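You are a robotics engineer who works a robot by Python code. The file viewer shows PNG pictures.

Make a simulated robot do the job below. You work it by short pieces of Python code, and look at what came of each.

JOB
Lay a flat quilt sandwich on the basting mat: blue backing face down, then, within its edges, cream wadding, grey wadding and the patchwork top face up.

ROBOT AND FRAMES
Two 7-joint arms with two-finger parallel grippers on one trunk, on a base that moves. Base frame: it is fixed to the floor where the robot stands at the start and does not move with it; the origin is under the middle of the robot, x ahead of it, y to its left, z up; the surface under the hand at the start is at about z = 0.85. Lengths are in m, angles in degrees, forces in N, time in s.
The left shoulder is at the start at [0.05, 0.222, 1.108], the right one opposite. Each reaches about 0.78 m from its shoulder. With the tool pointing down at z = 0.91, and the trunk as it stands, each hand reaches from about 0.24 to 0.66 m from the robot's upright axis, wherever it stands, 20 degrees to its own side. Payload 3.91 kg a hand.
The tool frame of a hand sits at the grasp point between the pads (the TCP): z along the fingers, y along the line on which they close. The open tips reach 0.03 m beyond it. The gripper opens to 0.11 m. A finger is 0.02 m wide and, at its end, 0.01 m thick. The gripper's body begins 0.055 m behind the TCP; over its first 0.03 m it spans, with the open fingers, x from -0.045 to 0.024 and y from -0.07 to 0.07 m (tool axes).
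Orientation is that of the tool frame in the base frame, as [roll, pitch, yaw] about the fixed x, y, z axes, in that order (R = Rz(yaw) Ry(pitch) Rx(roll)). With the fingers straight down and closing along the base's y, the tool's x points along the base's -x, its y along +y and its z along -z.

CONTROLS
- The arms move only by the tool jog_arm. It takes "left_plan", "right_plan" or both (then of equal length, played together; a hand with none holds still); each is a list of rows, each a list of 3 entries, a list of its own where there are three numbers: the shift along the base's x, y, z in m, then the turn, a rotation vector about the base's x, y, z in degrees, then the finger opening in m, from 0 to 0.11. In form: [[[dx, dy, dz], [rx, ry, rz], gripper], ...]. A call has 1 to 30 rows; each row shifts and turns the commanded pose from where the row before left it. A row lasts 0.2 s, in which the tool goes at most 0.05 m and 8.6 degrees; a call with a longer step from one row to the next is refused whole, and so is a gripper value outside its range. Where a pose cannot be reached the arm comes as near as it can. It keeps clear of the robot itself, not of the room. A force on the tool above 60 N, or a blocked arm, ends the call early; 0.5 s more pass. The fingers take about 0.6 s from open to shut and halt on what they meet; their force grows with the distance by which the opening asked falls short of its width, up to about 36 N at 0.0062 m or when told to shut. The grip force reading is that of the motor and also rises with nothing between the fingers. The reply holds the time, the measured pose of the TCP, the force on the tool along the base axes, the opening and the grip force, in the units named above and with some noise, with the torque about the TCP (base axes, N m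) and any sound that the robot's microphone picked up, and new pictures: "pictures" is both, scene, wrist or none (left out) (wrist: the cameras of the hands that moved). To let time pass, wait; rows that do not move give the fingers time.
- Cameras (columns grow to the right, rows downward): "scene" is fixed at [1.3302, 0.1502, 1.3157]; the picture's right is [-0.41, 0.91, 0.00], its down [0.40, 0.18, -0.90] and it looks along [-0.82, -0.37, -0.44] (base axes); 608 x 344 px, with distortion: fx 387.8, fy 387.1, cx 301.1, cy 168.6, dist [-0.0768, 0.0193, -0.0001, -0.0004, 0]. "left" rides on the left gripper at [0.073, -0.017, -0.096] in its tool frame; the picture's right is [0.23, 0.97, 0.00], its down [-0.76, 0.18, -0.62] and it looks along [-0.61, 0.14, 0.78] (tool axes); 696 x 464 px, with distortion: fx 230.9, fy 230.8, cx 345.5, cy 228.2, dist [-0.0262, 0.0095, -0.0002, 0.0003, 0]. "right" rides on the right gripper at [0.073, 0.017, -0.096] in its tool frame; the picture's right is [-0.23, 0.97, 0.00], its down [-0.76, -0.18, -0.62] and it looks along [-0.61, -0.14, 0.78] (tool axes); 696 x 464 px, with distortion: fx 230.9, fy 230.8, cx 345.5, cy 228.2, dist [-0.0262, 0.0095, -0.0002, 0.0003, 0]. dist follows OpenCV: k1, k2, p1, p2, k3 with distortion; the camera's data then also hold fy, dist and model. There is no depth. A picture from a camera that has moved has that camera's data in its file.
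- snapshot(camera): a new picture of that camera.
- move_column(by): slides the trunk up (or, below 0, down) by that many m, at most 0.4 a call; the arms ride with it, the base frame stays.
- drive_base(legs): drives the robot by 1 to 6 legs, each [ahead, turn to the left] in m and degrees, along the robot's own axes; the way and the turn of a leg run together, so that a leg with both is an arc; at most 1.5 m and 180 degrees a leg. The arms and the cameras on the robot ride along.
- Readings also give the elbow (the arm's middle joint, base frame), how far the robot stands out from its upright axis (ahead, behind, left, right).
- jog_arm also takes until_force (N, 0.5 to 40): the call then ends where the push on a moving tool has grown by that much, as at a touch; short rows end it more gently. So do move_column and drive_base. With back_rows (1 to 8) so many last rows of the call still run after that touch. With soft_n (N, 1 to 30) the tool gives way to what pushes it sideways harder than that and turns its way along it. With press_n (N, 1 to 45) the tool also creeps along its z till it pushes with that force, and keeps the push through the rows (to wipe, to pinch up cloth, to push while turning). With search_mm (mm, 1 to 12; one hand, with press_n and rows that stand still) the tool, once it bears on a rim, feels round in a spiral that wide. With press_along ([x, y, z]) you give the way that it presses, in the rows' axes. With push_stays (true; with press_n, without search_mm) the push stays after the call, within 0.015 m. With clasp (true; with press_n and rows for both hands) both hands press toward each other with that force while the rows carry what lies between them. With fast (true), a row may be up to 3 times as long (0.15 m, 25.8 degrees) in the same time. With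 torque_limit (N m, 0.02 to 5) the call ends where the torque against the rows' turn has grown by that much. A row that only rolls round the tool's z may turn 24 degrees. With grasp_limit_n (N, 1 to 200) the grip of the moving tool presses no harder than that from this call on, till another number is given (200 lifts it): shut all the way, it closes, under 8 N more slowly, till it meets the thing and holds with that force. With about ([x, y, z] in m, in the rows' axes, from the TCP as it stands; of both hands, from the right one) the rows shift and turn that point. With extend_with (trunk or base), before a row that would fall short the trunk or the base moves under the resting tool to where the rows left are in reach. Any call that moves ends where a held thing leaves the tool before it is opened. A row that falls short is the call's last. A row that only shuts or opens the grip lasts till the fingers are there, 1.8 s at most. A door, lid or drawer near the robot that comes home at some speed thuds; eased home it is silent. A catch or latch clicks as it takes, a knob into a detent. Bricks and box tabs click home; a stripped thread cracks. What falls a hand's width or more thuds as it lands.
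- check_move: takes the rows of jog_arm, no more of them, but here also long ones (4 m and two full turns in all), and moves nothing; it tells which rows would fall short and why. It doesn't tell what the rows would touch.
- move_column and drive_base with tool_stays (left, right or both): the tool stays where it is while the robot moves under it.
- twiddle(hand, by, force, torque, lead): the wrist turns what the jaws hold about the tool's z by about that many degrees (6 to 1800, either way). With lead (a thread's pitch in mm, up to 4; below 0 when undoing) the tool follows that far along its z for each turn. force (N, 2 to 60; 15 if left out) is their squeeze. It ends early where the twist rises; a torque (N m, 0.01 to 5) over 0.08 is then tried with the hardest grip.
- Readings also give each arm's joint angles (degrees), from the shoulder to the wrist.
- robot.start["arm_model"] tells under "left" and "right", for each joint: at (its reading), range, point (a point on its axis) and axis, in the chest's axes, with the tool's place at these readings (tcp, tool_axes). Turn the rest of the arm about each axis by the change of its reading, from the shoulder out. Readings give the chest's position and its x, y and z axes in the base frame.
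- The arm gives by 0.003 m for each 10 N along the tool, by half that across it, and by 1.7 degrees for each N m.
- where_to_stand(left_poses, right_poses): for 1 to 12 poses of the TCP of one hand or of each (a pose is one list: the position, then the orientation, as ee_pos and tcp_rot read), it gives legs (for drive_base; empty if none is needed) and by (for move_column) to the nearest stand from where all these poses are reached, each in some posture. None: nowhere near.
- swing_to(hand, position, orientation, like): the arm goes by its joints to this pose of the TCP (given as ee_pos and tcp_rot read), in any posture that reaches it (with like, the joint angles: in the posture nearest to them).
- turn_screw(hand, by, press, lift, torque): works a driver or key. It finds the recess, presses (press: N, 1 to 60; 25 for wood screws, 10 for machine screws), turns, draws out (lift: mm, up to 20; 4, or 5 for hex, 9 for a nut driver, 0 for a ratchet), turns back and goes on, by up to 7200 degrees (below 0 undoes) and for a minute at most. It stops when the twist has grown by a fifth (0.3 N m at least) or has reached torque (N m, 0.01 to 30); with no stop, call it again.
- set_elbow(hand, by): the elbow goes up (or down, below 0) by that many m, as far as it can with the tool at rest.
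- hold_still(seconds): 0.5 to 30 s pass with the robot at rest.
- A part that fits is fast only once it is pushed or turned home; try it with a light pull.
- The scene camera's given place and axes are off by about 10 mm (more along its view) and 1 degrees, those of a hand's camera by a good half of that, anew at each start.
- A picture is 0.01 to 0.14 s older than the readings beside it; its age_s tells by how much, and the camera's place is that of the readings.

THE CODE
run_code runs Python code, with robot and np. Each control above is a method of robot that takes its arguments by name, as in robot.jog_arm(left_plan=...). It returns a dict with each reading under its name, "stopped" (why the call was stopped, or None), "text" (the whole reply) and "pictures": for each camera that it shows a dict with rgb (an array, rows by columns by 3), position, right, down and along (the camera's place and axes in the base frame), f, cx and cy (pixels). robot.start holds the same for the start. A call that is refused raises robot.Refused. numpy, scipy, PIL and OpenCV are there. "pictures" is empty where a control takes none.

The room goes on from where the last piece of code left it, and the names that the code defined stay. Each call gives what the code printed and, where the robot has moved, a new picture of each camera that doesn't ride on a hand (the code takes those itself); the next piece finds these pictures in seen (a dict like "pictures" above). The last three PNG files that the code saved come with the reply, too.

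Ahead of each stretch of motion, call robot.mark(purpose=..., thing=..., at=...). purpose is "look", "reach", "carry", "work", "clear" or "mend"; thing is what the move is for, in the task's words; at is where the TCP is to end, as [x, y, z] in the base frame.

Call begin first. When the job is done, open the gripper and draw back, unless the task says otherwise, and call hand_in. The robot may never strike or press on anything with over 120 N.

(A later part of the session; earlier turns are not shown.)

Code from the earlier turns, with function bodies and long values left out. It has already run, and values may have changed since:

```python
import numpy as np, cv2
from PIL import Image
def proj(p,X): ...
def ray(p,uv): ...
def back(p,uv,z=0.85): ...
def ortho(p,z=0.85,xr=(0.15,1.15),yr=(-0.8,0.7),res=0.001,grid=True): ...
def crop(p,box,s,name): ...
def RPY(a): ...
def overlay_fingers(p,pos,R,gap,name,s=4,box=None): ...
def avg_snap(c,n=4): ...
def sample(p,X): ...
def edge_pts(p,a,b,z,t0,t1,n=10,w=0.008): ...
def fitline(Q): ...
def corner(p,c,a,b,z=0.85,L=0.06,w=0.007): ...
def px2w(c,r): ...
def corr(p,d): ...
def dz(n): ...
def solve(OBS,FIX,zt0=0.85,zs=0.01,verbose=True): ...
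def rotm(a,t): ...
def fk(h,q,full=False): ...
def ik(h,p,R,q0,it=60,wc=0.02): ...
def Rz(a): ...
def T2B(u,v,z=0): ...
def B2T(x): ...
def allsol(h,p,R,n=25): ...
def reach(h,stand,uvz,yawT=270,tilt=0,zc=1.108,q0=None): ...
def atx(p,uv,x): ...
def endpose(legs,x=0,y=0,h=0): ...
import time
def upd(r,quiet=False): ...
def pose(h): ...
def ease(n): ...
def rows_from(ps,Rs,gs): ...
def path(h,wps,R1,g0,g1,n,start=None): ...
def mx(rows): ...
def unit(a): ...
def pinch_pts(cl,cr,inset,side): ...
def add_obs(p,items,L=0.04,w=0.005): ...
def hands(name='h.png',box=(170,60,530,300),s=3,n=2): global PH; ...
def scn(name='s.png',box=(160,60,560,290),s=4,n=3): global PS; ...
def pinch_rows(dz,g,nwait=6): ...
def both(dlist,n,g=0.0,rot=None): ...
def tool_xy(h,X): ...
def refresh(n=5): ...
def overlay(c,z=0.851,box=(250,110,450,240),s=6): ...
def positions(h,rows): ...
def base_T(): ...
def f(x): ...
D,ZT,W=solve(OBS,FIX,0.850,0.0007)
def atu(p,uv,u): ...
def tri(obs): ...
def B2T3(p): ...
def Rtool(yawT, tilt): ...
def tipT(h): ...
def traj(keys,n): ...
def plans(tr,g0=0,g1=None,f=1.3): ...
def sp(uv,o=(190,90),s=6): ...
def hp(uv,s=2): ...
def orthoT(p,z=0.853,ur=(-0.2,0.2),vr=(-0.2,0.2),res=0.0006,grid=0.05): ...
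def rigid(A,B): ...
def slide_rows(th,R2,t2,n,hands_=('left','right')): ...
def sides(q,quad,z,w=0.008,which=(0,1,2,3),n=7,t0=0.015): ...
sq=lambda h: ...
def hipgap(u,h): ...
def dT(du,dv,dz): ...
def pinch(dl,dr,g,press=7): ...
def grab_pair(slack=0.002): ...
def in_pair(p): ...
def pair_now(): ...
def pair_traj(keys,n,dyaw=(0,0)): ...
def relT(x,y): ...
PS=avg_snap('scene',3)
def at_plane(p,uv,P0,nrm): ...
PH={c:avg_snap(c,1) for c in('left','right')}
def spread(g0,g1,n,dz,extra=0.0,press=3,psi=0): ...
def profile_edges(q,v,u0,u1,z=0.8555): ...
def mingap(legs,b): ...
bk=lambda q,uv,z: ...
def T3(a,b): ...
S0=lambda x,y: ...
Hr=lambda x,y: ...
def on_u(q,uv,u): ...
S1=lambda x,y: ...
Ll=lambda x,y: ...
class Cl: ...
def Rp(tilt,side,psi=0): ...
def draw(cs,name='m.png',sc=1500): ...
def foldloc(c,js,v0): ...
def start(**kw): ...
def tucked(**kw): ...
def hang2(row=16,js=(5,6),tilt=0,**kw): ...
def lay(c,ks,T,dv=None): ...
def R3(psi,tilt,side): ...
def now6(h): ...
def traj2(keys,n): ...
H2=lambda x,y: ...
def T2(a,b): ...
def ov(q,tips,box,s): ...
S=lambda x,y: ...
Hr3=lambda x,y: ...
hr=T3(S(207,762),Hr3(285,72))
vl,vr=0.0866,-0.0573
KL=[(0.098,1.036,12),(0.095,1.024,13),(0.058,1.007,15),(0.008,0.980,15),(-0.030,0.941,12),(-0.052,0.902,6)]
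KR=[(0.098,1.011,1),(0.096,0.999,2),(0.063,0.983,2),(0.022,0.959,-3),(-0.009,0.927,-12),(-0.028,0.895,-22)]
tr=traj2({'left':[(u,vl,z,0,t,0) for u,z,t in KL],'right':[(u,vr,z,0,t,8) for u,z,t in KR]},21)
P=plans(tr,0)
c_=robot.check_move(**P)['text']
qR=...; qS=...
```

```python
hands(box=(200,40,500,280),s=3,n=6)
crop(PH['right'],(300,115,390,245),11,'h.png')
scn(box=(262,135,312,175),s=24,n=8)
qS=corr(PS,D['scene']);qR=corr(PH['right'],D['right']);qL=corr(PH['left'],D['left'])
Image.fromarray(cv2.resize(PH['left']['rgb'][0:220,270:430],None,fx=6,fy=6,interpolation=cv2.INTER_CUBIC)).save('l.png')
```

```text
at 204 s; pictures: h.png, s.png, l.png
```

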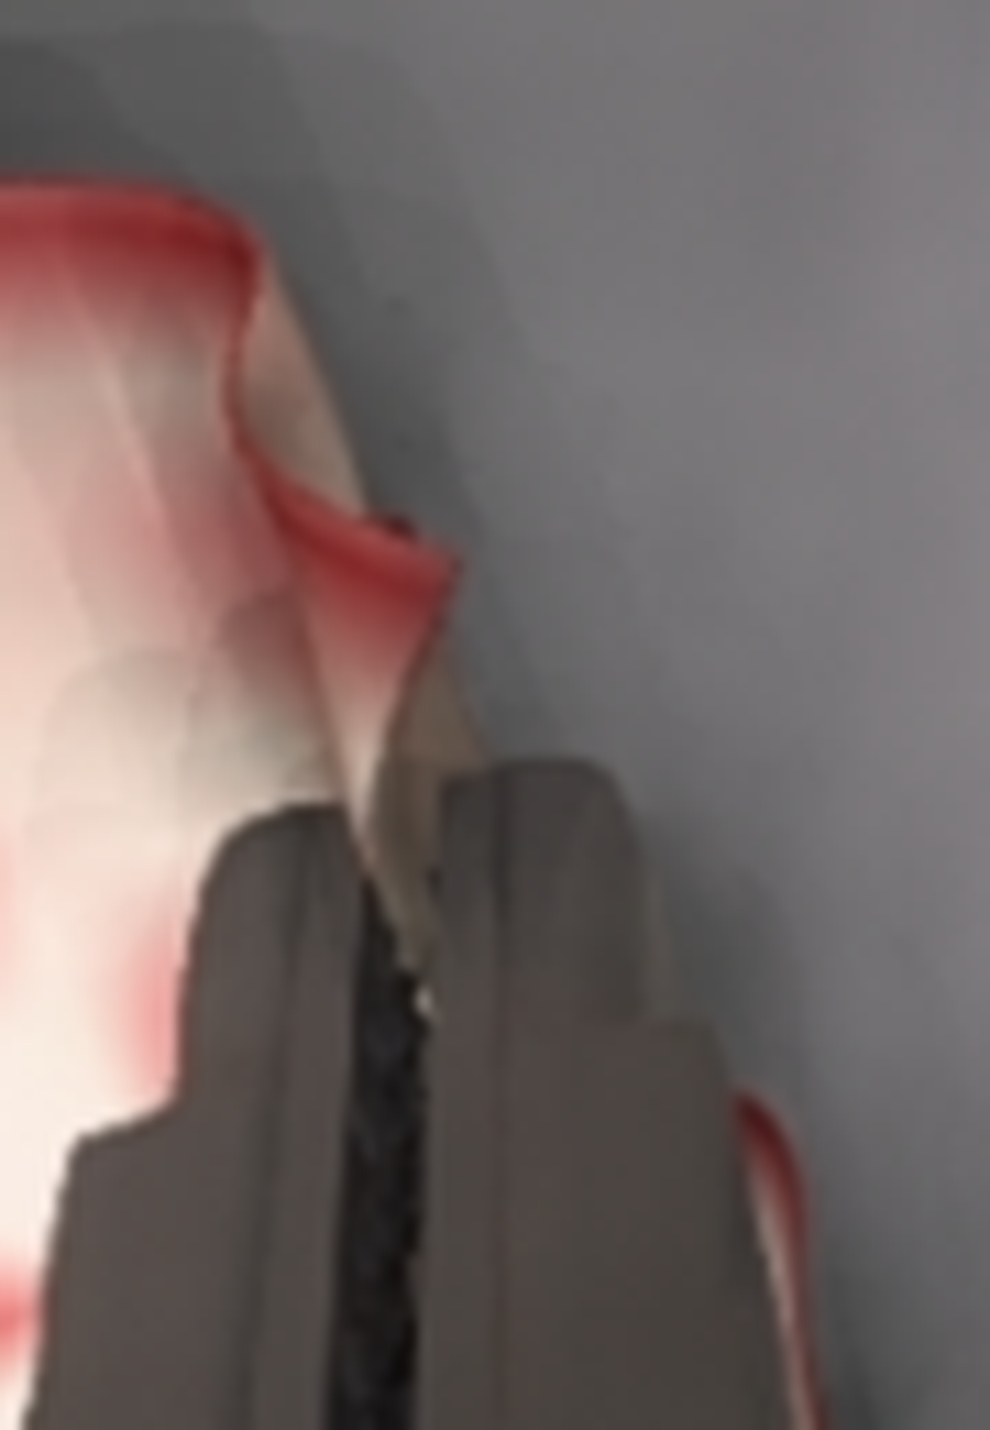

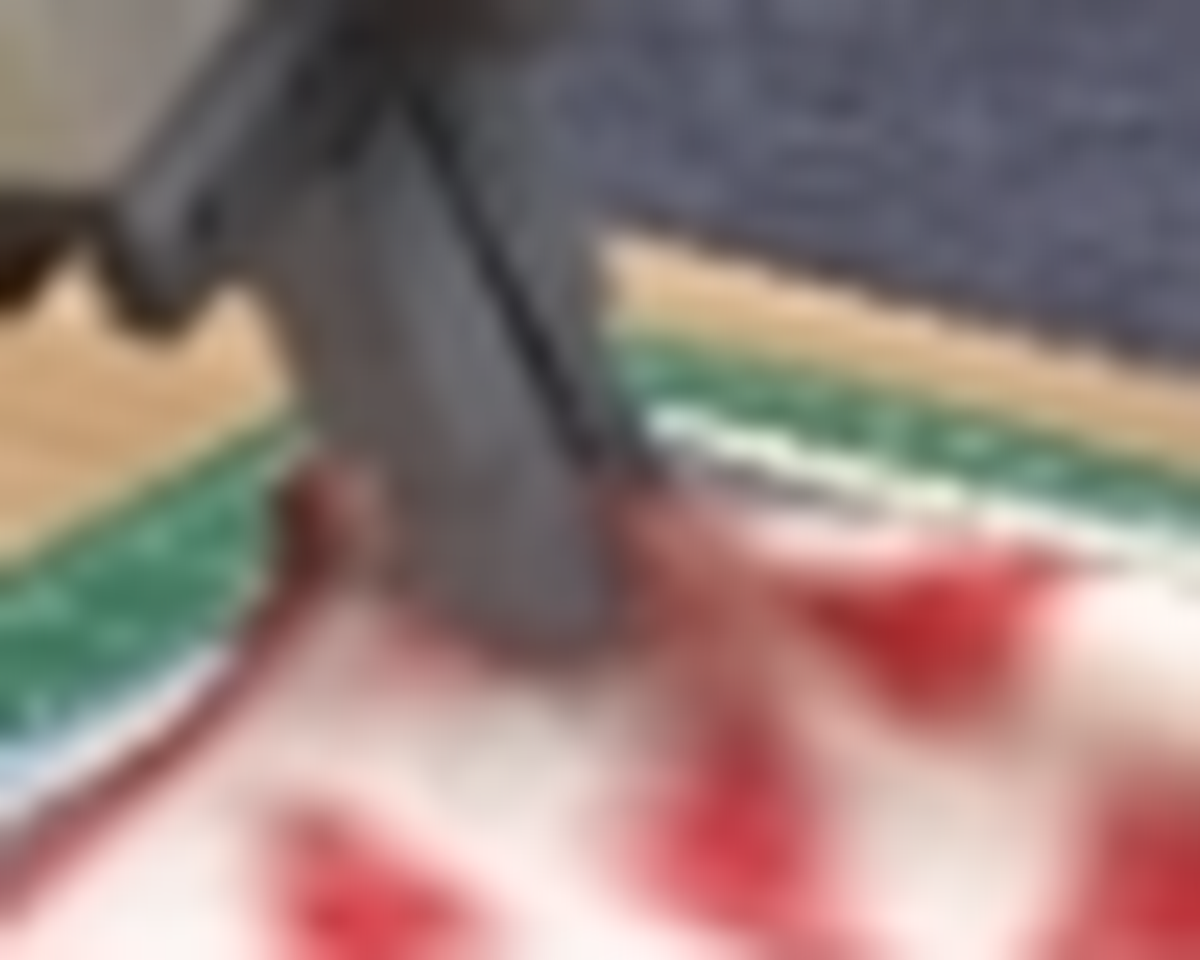

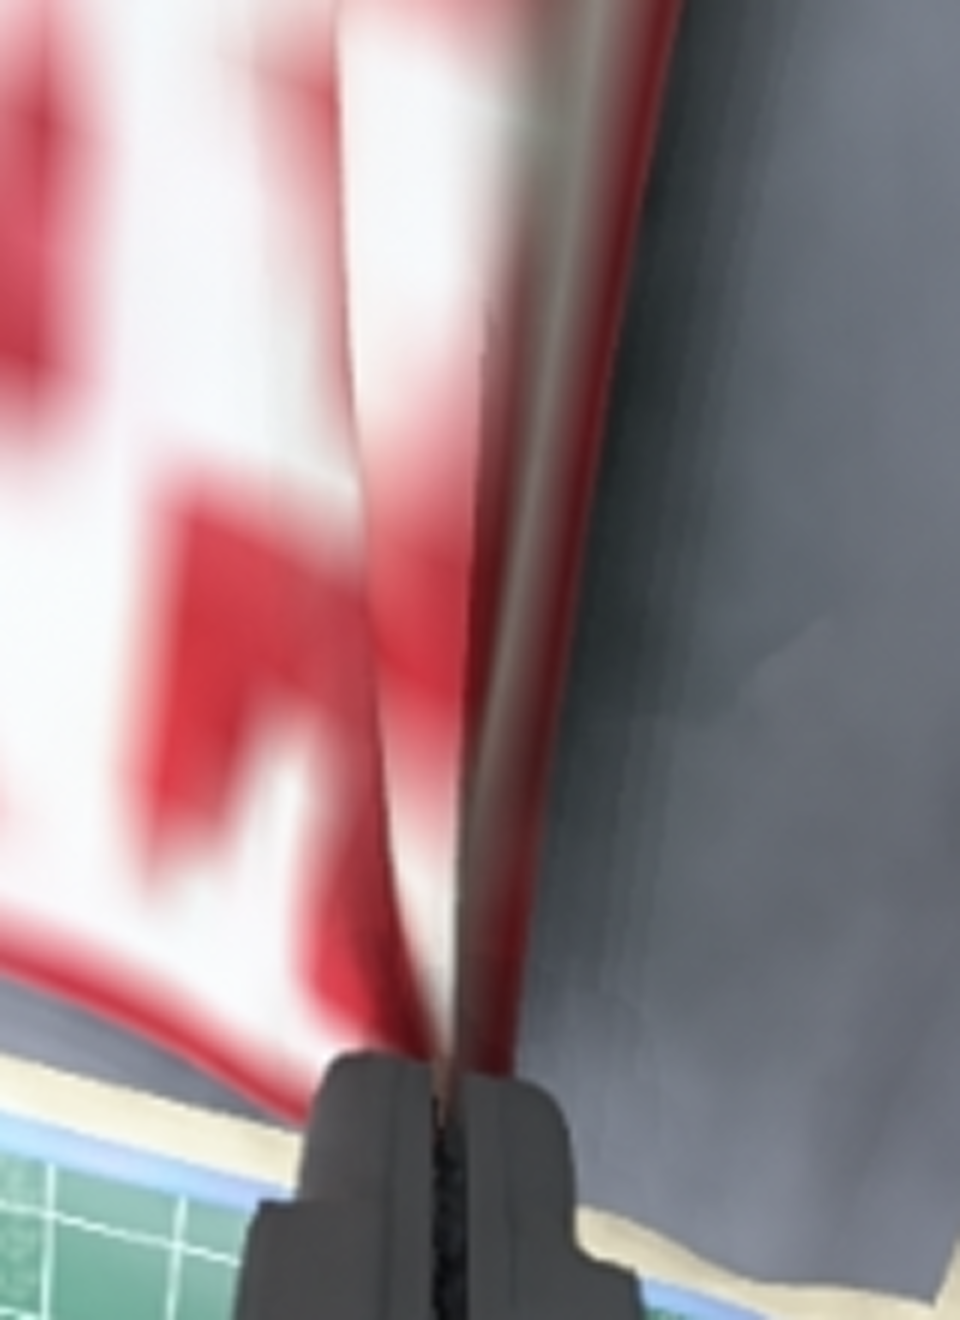

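```python
KL=[(-0.066,0.898,0),(-0.071,0.886,-6),(-0.058,0.877,-10),(-0.042,0.872,-12)]
KR=[(-0.041,0.894,-22),(-0.046,0.885,-22),(-0.031,0.878,-22),(-0.014,0.874,-22)]
tr=traj2({'left':[(u,vl+0.001+k,z,0,t,0) for (u,z,t),k in zip(KL,(0,0,0.002,0.004))],'right':[(u,vr+0.001+k,z,0,t,8) for (u,z,t),k in zip(KR,(0,0,0.003,0.006))]},12)
P=plans(tr,0);c_=robot.check_move(**P)['text'];print(c_[:700],mx(P['left_plan']),mx(P['right_plan']))
if c_.startswith('every'):
    robot.mark(purpose='carry',thing='patchwork top',at=T2B(-0.075,vl,0.896).round(3).tolist())
    r=upd(robot.jog_arm(**P));print(now6('left'),now6('right'))
    hands(box=(230,60,470,280),s=4); scn(box=(225,120,385,230),s=9)
    qS=corr(PS,D['scene']);qR=corr(PH['right'],D['right']);qL=corr(PH['left'],D['left'])
    Image.fromarray(np.hstack([orthoT(q,0.861,(-0.16,0.14),(-0.15,0.15),0.0005) for q in(qL,qR,qS)])).save('o.png')
```

```text
every row is in reach (np.float64(0.0079), np.float64(2.59)) (np.float64(0.0078), np.float64(0.14))
t 206.8 stopped: None
  left [0.5194, -0.1162, 0.9004] [168.0, 0.0, -99.2] F [-0.1, -1.1, 1.0] gap 0.0013 35.4 q [93.4, 15.5, -97.0, 86.0, -74.7, 87.3, -15.7]
  right [0.5266, -0.2641, 0.9013] [157.9, 8.4, -99.3] F [-0.3, 0.5, -0.9] gap 0.0023 27.3 q [86.7, 27.3, -89.2, 73.7, 108.1, -99.7, -48.7]
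  base [0.1066, -0.0249, -14.1] chest [0.1096, -0.0276, 1.1001]
  >> left joints allow a turn about the tool's z of: [150.0, -210.0]
  >> right joints allow a turn about the tool's z of: [240.0, -120.0]
  >> stops so far: 1
[ -0.0415   0.0908   0.8711   0.3    -12.       0.    ] [ -0.015   -0.0498   0.8738   0.2    -22.1      8.4   ]
at 207 s; pictures: scene, h.png, s.png, o.png
```

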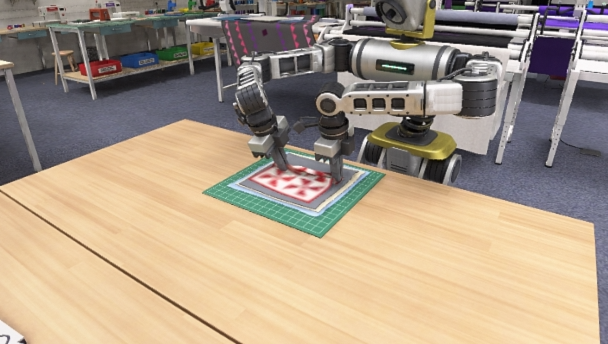

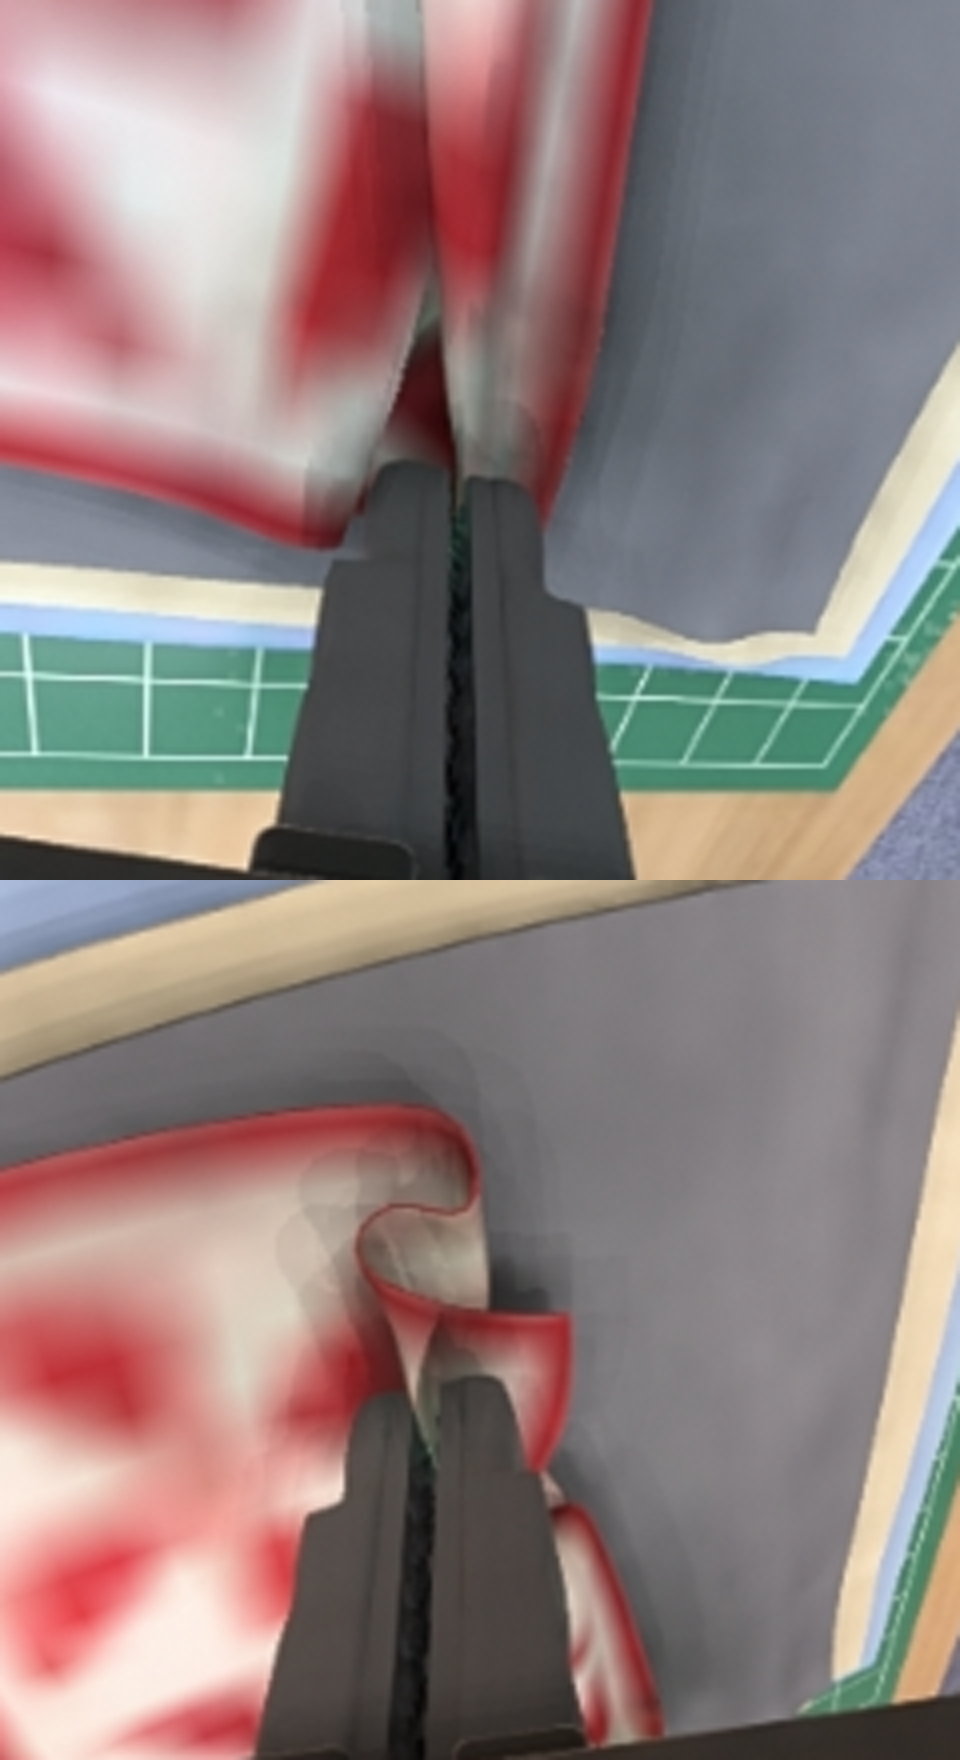

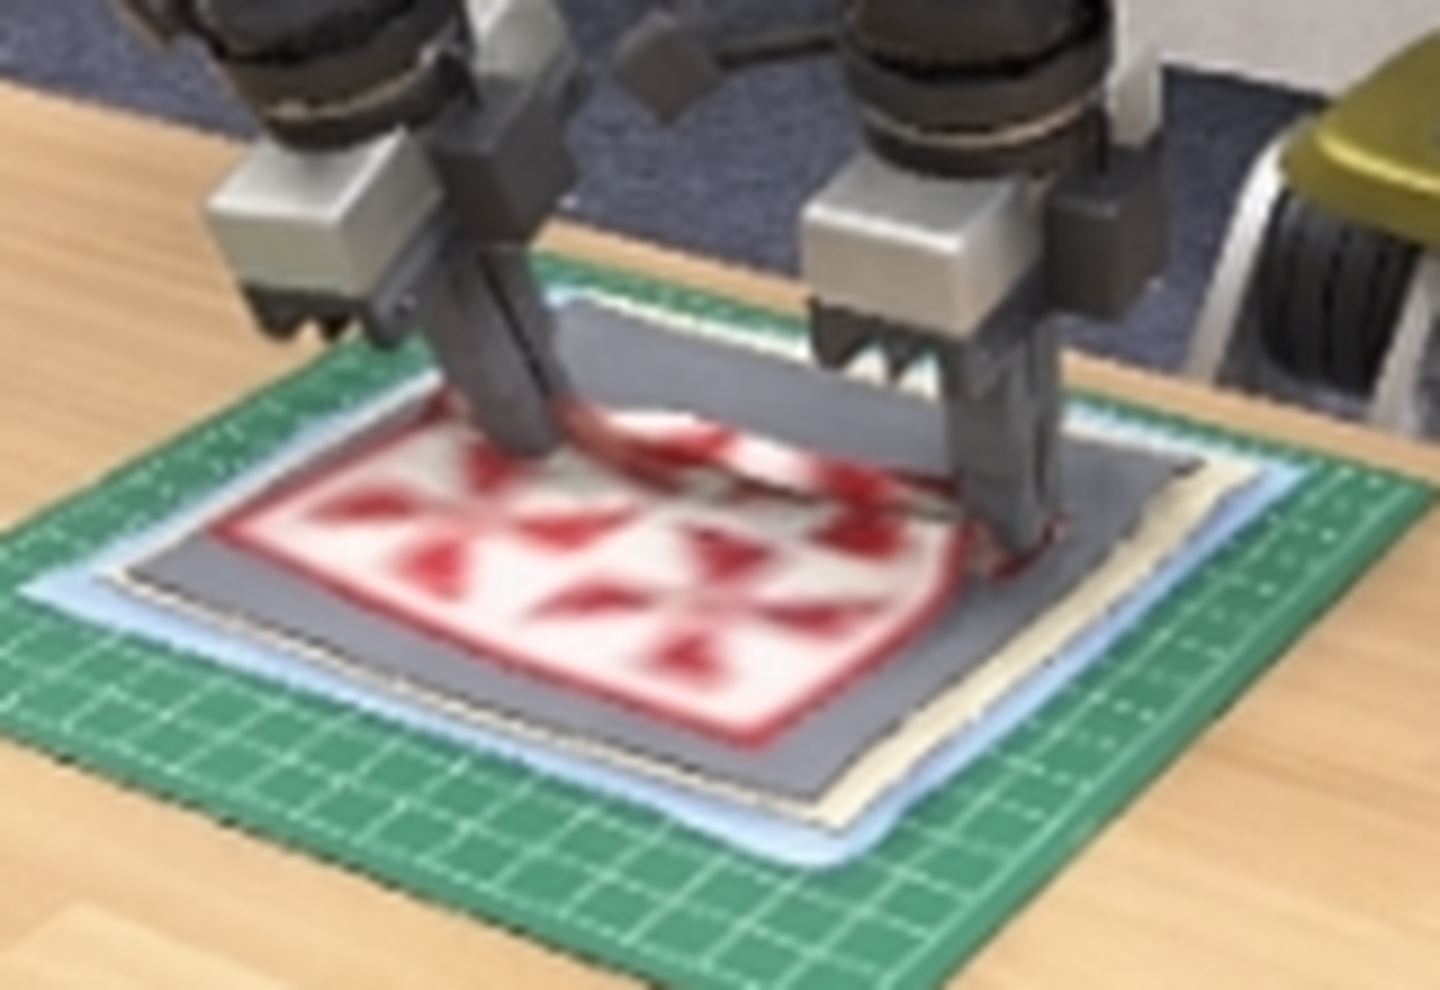

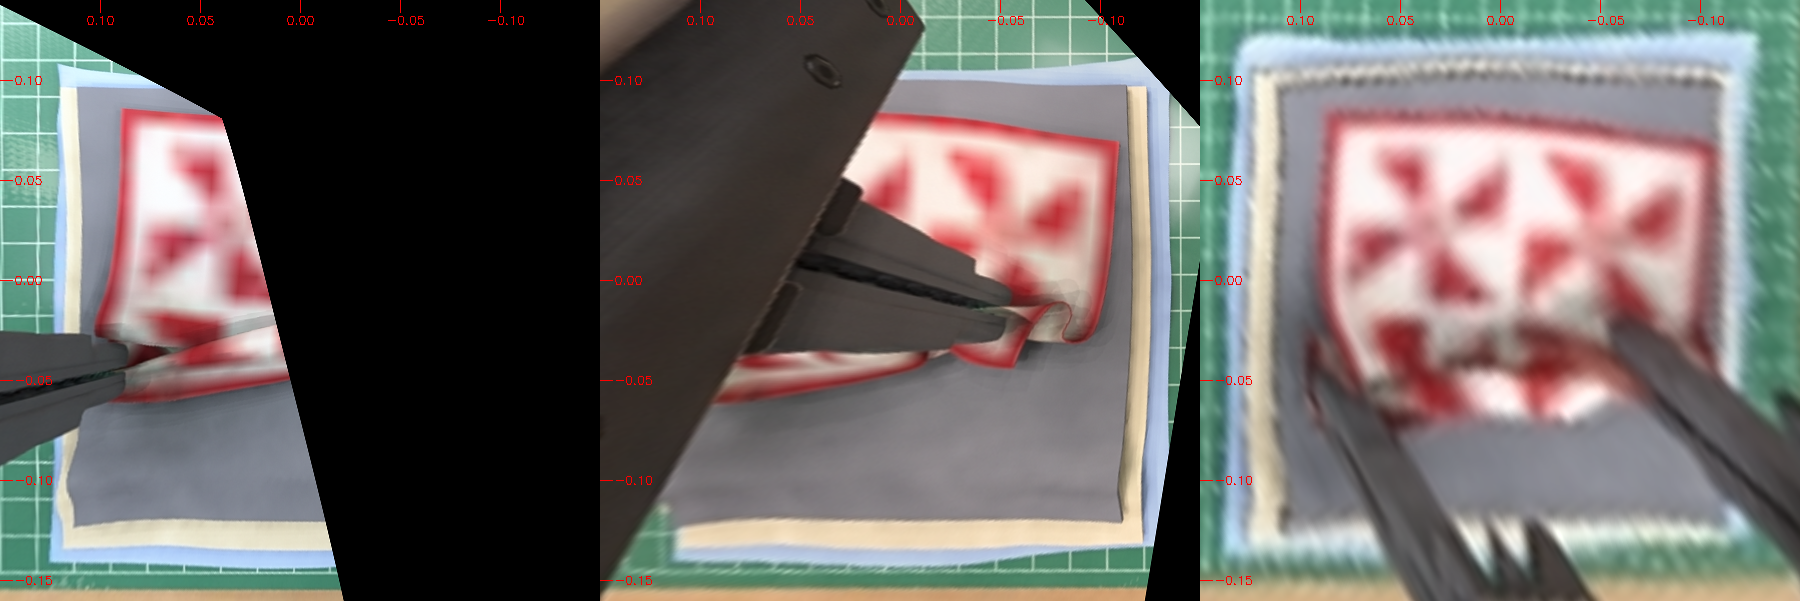

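```python
vl,vr=0.0895,-0.0543
KL=[(-0.036,0.910,-4),(0.010,0.982,6),(0.066,1.027,11),(0.095,1.036,12)]
KR=[(-0.012,0.902,-16),(0.020,0.960,-6),(0.068,1.002,0),(0.096,1.011,1)]
tr=traj2({'left':[(u,vl,z,0,t,0) for u,z,t in KL],'right':[(u,vr,z,0,t,8) for u,z,t in KR]},15)
P=plans(tr,0);c_=robot.check_move(**P)['text'];print(c_[:700],mx(P['left_plan']),mx(P['right_plan']))
if c_.startswith('every'):
    robot.mark(purpose='mend',thing='patchwork top',at=T2B(0.09,vl,1.065).round(3).tolist())
    r=upd(robot.jog_arm(**P));print(now6('left'),now6('right'))
    time.sleep(1.0)
    hands(box=(200,40,500,280),s=3,n=2); scn(box=(225,90,365,220),s=9,n=3)
    qS=corr(PS,D['scene']);qR=corr(PH['right'],D['right']);qL=corr(PH['left'],D['left'])
    crop(PH['right'],(300,60,400,260),7,'h.png')
```

```text
every row is in reach (np.float64(0.0178), np.float64(3.1)) (np.float64(0.016), np.float64(2.42))
t 210.3 stopped: None
  left [0.6414, -0.137, 1.0656] [-168.2, 0.1, -99.6] F [0.1, 0.4, 0.1] gap 0.0013 35.5 q [109.2, 8.8, -92.5, 64.4, -83.4, 92.9, -30.1]
  right [0.6229, -0.2855, 1.0425] [-179.0, 7.4, -99.2] F [-1.1, 0.7, 0.0] gap 0.0023 27.6 q [100.8, 20.6, -84.1, 58.7, 99.4, -98.5, -54.7]
  base [0.1066, -0.0249, -14.1] chest [0.1089, -0.0264, 1.1051]
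  >> left joints allow a turn about the tool's z of: [140.0, -200.0]
  >> right joints allow a turn about the tool's z of: [230.0, -110.0]
  >> stops so far: 1
[ 0.0946  0.0905  1.0362 -0.1    11.8     0.1   ] [ 0.0953 -0.0552  1.0128  0.3     1.      7.4   ]
at 211 s; pictures: scene, s.png, h.png
```

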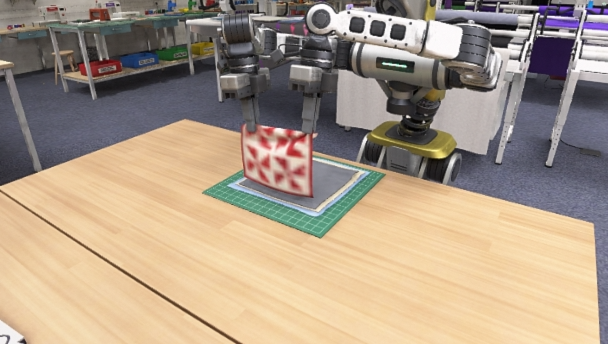

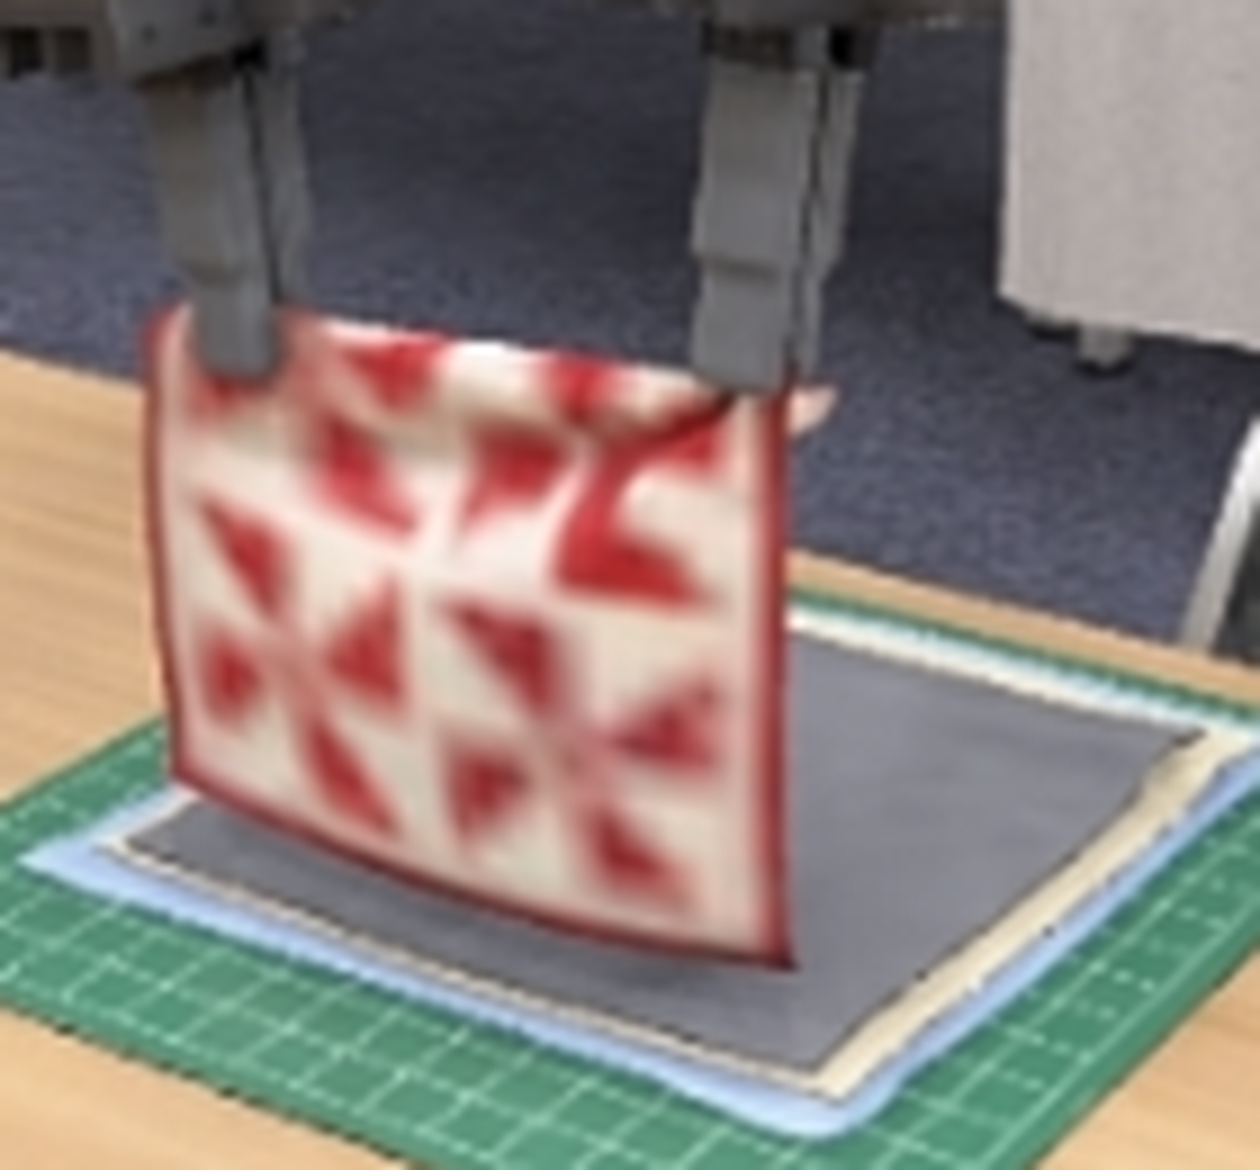

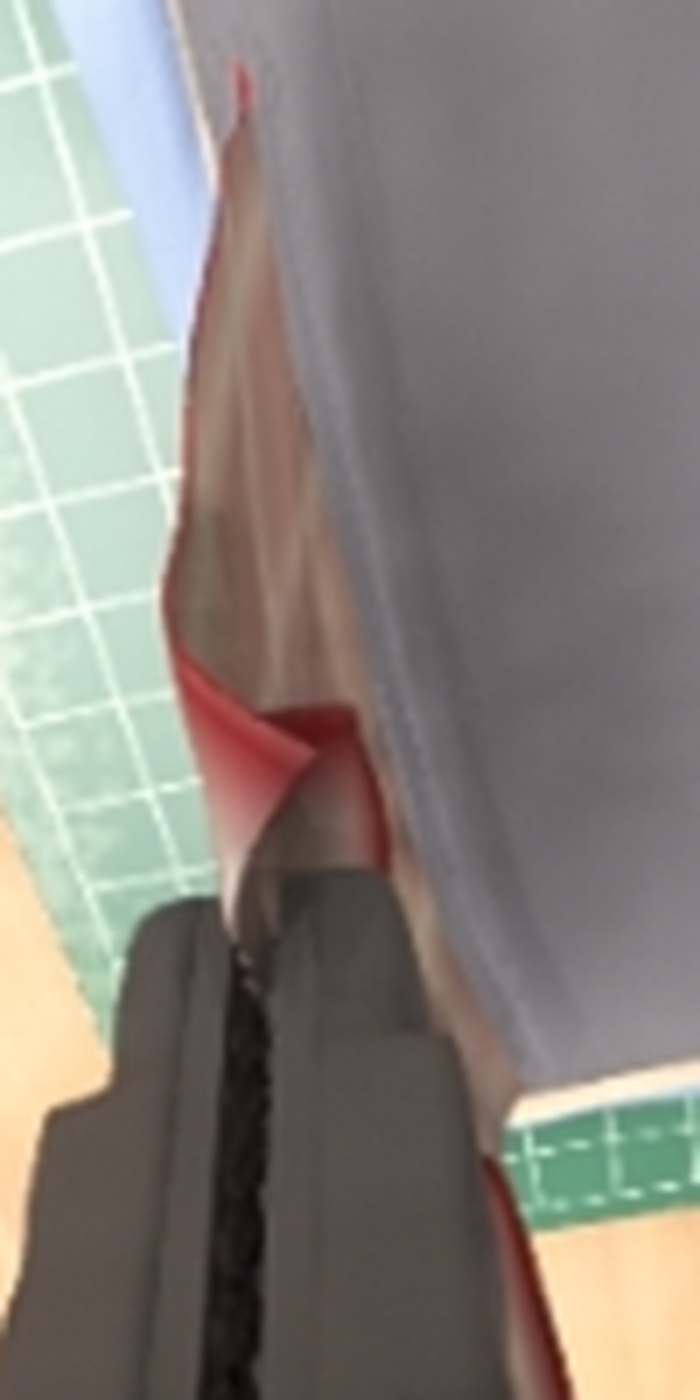

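```python
print('hem R',T3(S(172,778),Hr3(241,62)));print('hem L',T3(S(798,970),Hr3(522,1100)))
print([on_u(qS,S(450,880),u) for u in(0.085,0.09,0.095)])
```

```text
hem R (array([ 0.0908, -0.0991,  0.8804]), np.float64(0.31), np.float64(0.89))
hem L (array([0.0802, 0.0967, 0.8773]), np.float64(0.04), np.float64(0.06))
[array([ 0.085 , -0.0077,  0.8736]), array([ 0.09  , -0.0038,  0.8771]), array([0.095 , 0.0001, 0.8806])]
at 211 s; pictures: none, as the robot has not moved
```

```python
vl,vr=0.0915,-0.0528
KL=[(0.092,1.023,13),(0.055,1.006,15),(0.005,0.979,15),(-0.033,0.940,10),(-0.058,0.899,0)]
KR=[(0.091,0.998,2),(0.061,0.982,2),(0.021,0.958,-3),(-0.009,0.926,-10),(-0.028,0.893,-16)]
tr=traj2({'left':[(u,vl,z,0,t,0) for u,z,t in KL],'right':[(u,vr,z,0,t,8) for u,z,t in KR]},19)
P=plans(tr,0);c_=robot.check_move(**P)['text'];print(c_[:700],mx(P['left_plan']),mx(P['right_plan']))
def look(box=(230,60,470,280)):
    global qS,qR,qL
    hands(box=box,s=4); scn(box=(225,120,385,230),s=9)
    qS=corr(PS,D['scene']);qR=corr(PH['right'],D['right']);qL=corr(PH['left'],D['left'])
    Image.fromarray(np.hstack([orthoT(q,0.861,(-0.16,0.14),(-0.15,0.15),0.0005) for q in(qL,qR,qS)])).save('o.png')
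if c_.startswith('every'):
    robot.mark(purpose='carry',thing='patchwork top',at=T2B(-0.072,vl,0.896).round(3).tolist())
    r=upd(robot.jog_arm(**P));print(now6('left'),now6('right'))
    look()
```

```text
every row is in reach (np.float64(0.0153), np.float64(2.56)) (np.float64(0.0118), np.float64(1.68))
t 215.4 stopped: None
  left [0.4958, -0.1126, 0.9285] [-179.9, 0.2, -99.4] F [-0.4, -1.9, -0.8] gap 0.0013 35.6 q [98.6, 17.7, -97.9, 100.8, -83.0, 83.5, -3.0]
  right [0.5123, -0.2637, 0.9201] [164.1, 8.0, -100.1] F [0.5, 0.8, 0.1] gap 0.0023 27.3 q [87.2, 32.9, -87.4, 85.5, 104.7, -95.6, -41.8]
  base [0.1066, -0.0249, -14.1] chest [0.11, -0.0282, 1.1092]
  >> left joints allow a turn about the tool's z of: [170.0, -210.0]
  >> right joints allow a turn about the tool's z of: [220.0, -130.0]
  >> stops so far: 1
[-0.0591  0.0906  0.8985  0.1     0.1     0.2   ] [ -0.0261  -0.0517   0.8915  -0.6    -15.9      8.    ]
at 215 s; pictures: scene, h.png, s.png, o.png
```

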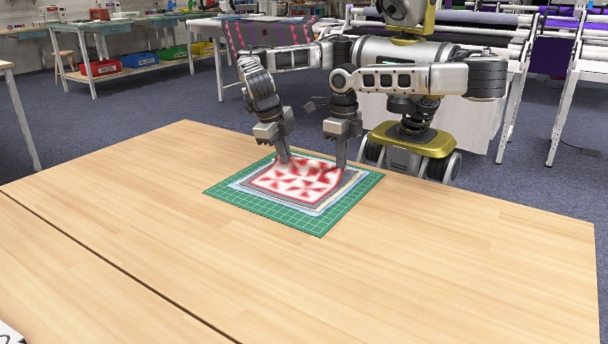

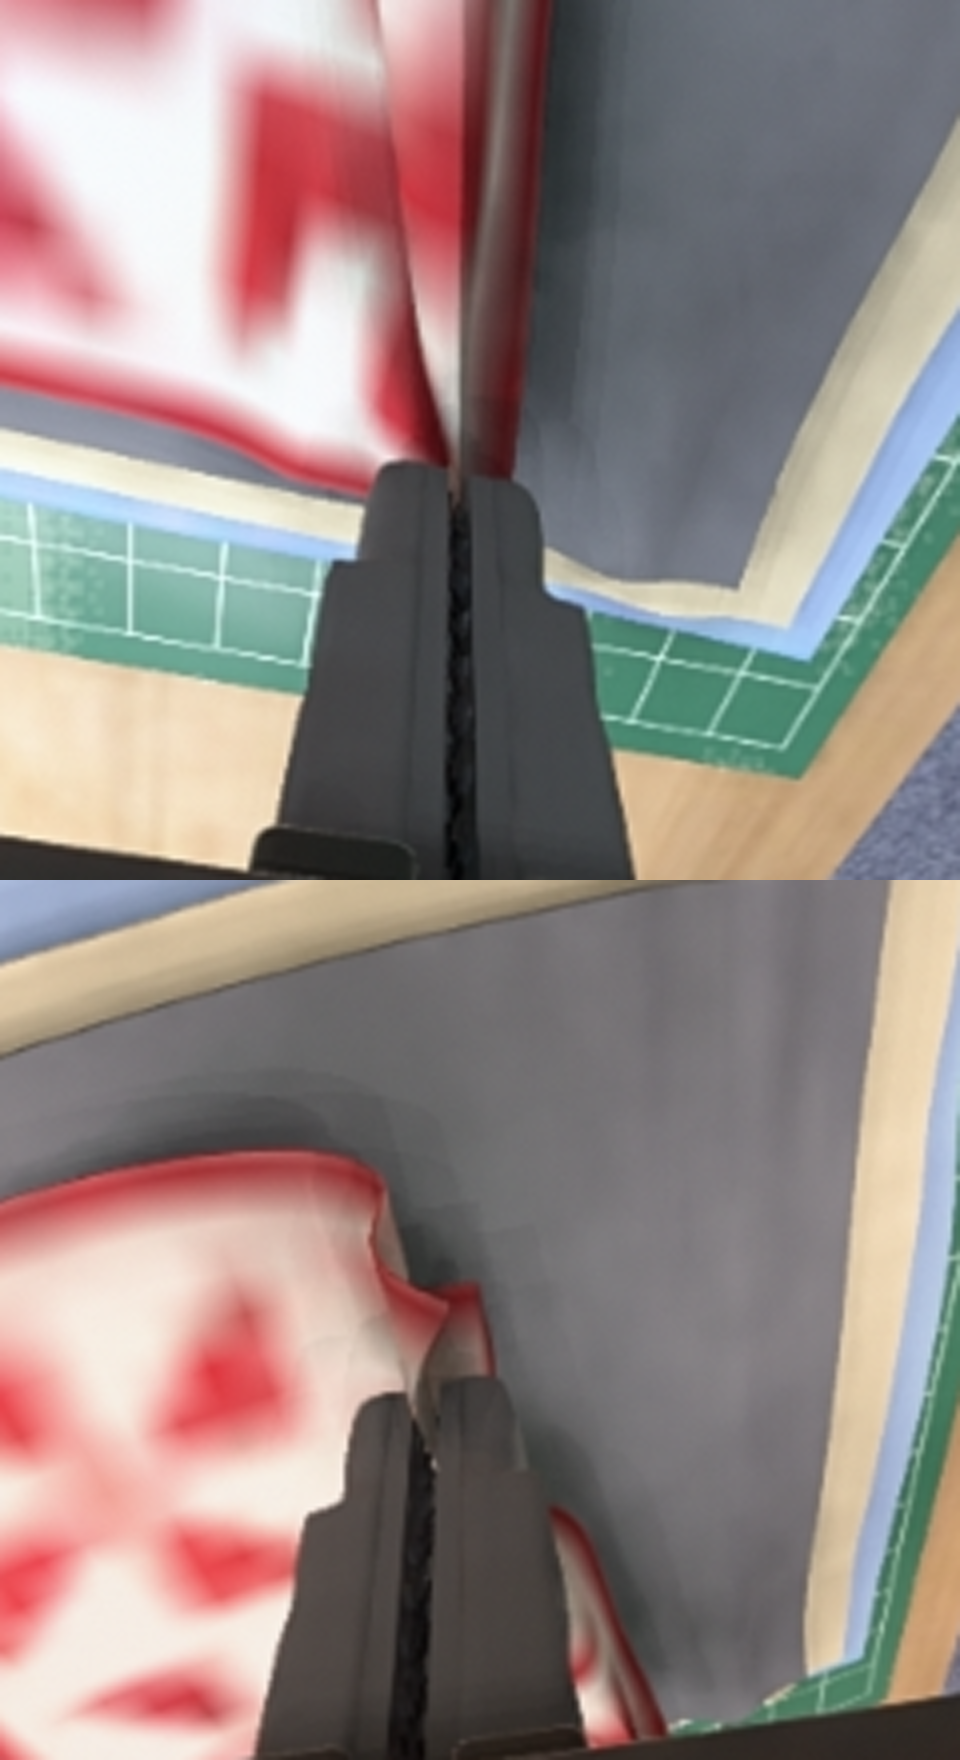

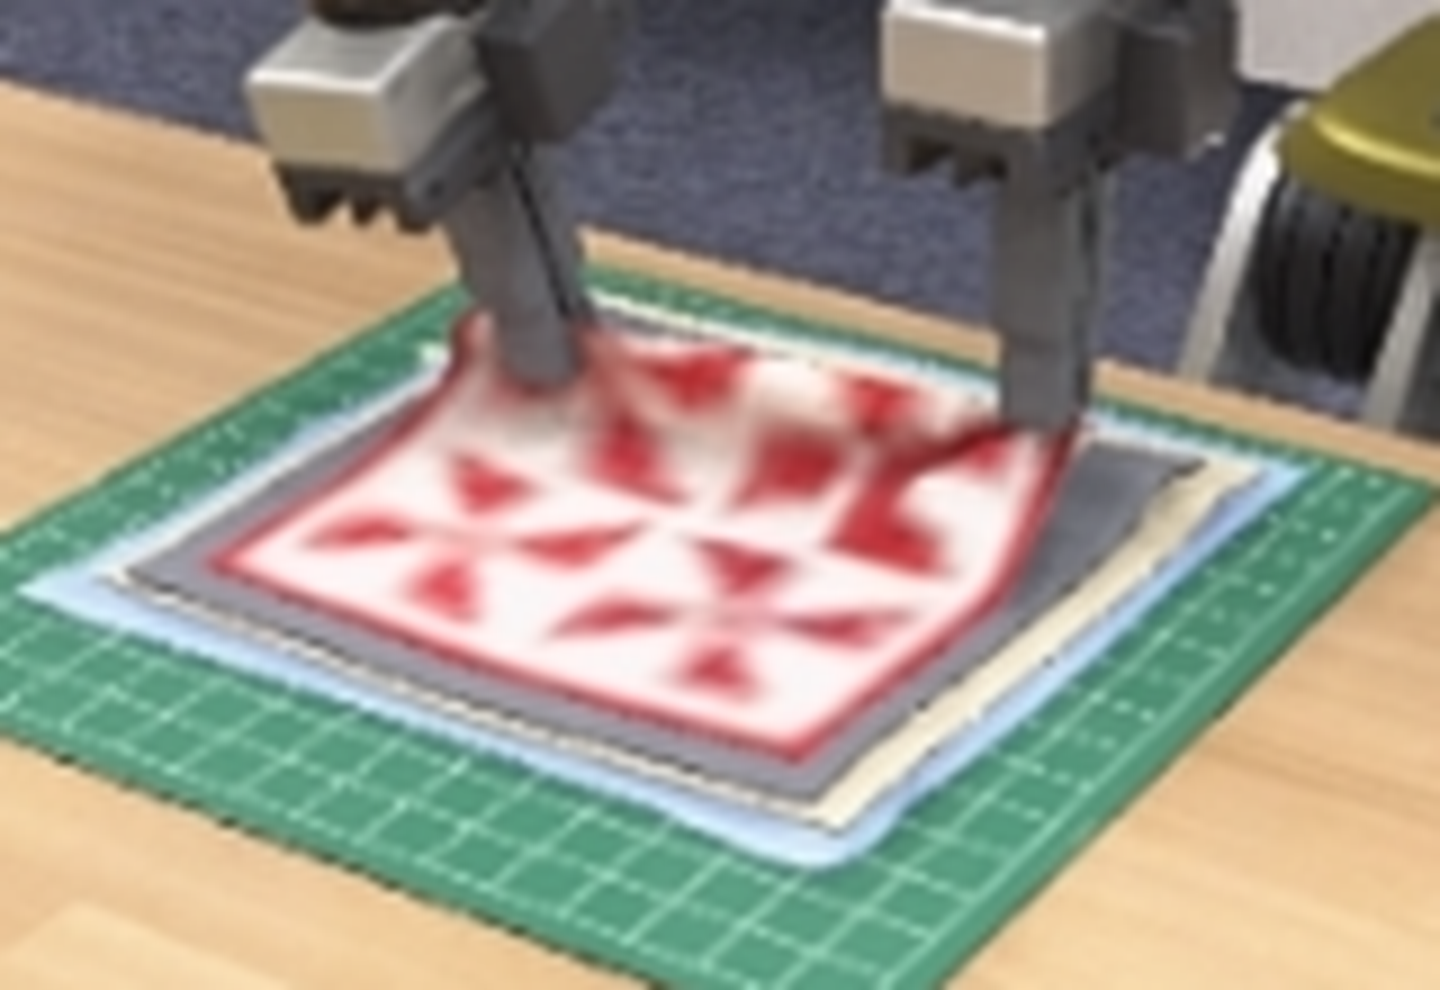

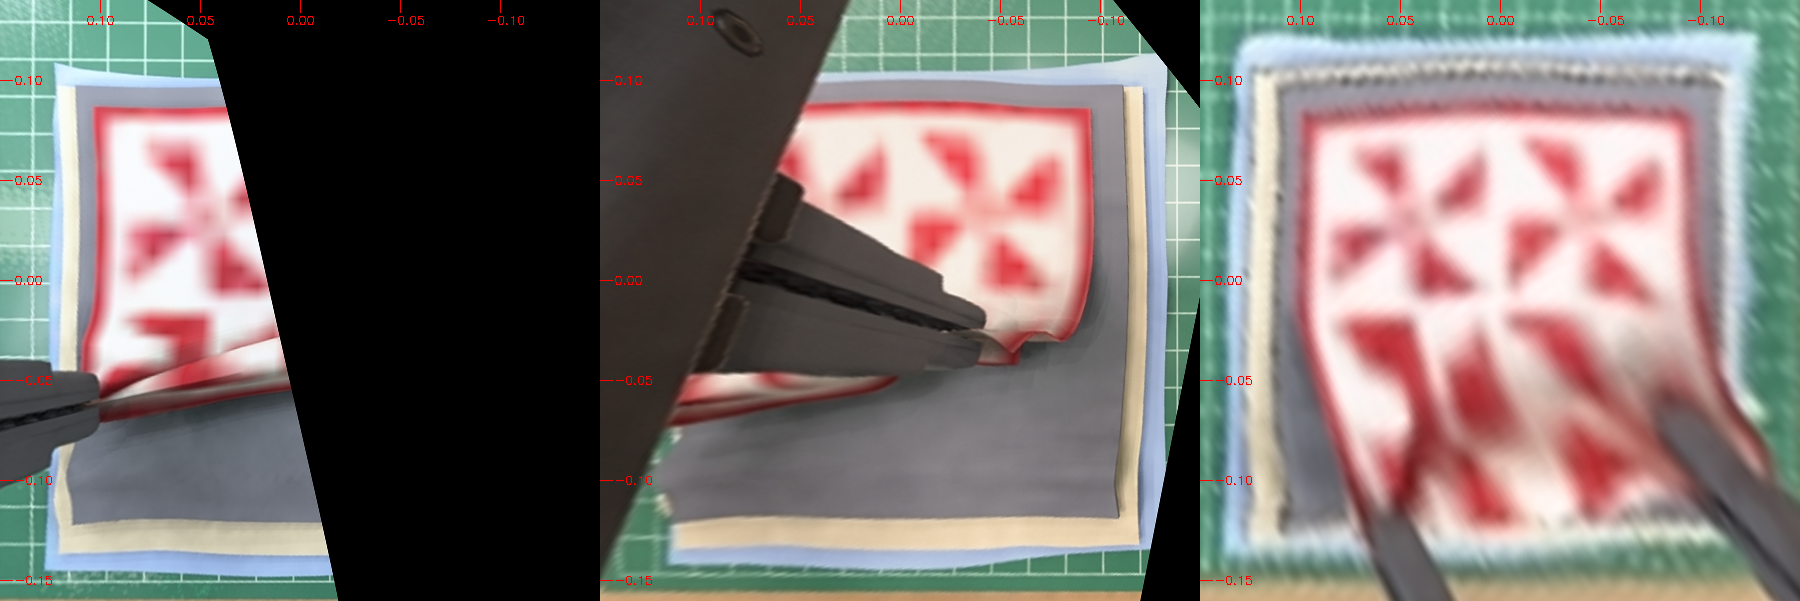

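```python
vl,vr=0.090,-0.0525
KL=[(-0.066,0.887,-4),(-0.060,0.877,-8),(-0.054,0.869,-8)]
KR=[(-0.030,0.883,-18),(-0.023,0.876,-18),(-0.018,0.871,-16)]
tr=traj2({'left':[(u,vl,z,0,t,0) for u,z,t in KL],'right':[(u,vr,z,0,t,7) for u,z,t in KR]},8)
P=plans(tr,0);c_=robot.check_move(**P)['text'];print(c_[:700],mx(P['left_plan']),mx(P['right_plan']))
if c_.startswith('every'):
    r=upd(robot.jog_arm(**P));print(now6('left'),now6('right'))
    look()
```

```text
every row is in reach (np.float64(0.0062), np.float64(2.18)) (np.float64(0.0048), np.float64(1.15))
t 217.3 stopped: None
  left [0.5074, -0.1149, 0.9004] [172.0, -0.1, -99.5] F [0.4, -1.7, 1.2] gap 0.0013 35.8 q [93.4, 16.6, -98.2, 92.3, -79.0, 84.0, -10.8]
  right [0.5187, -0.2656, 0.8999] [163.5, 7.0, -99.3] F [-0.5, 1.6, -0.3] gap 0.0023 27.6 q [85.3, 30.8, -88.3, 81.8, 102.8, -95.2, -44.6]
  base [0.1066, -0.0249, -14.1] chest [0.11, -0.028, 1.1092]
  >> left joints allow a turn about the tool's z of: [160.0, -210.0]
  >> right joints allow a turn about the tool's z of: [220.0, -120.0]
  >> stops so far: 1
[-0.0515  0.0901  0.8707  0.     -8.     -0.1   ] [ -0.0198  -0.0532   0.8713   0.2    -16.5      7.    ]
at 217 s; pictures: scene, h.png, s.png, o.png
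```

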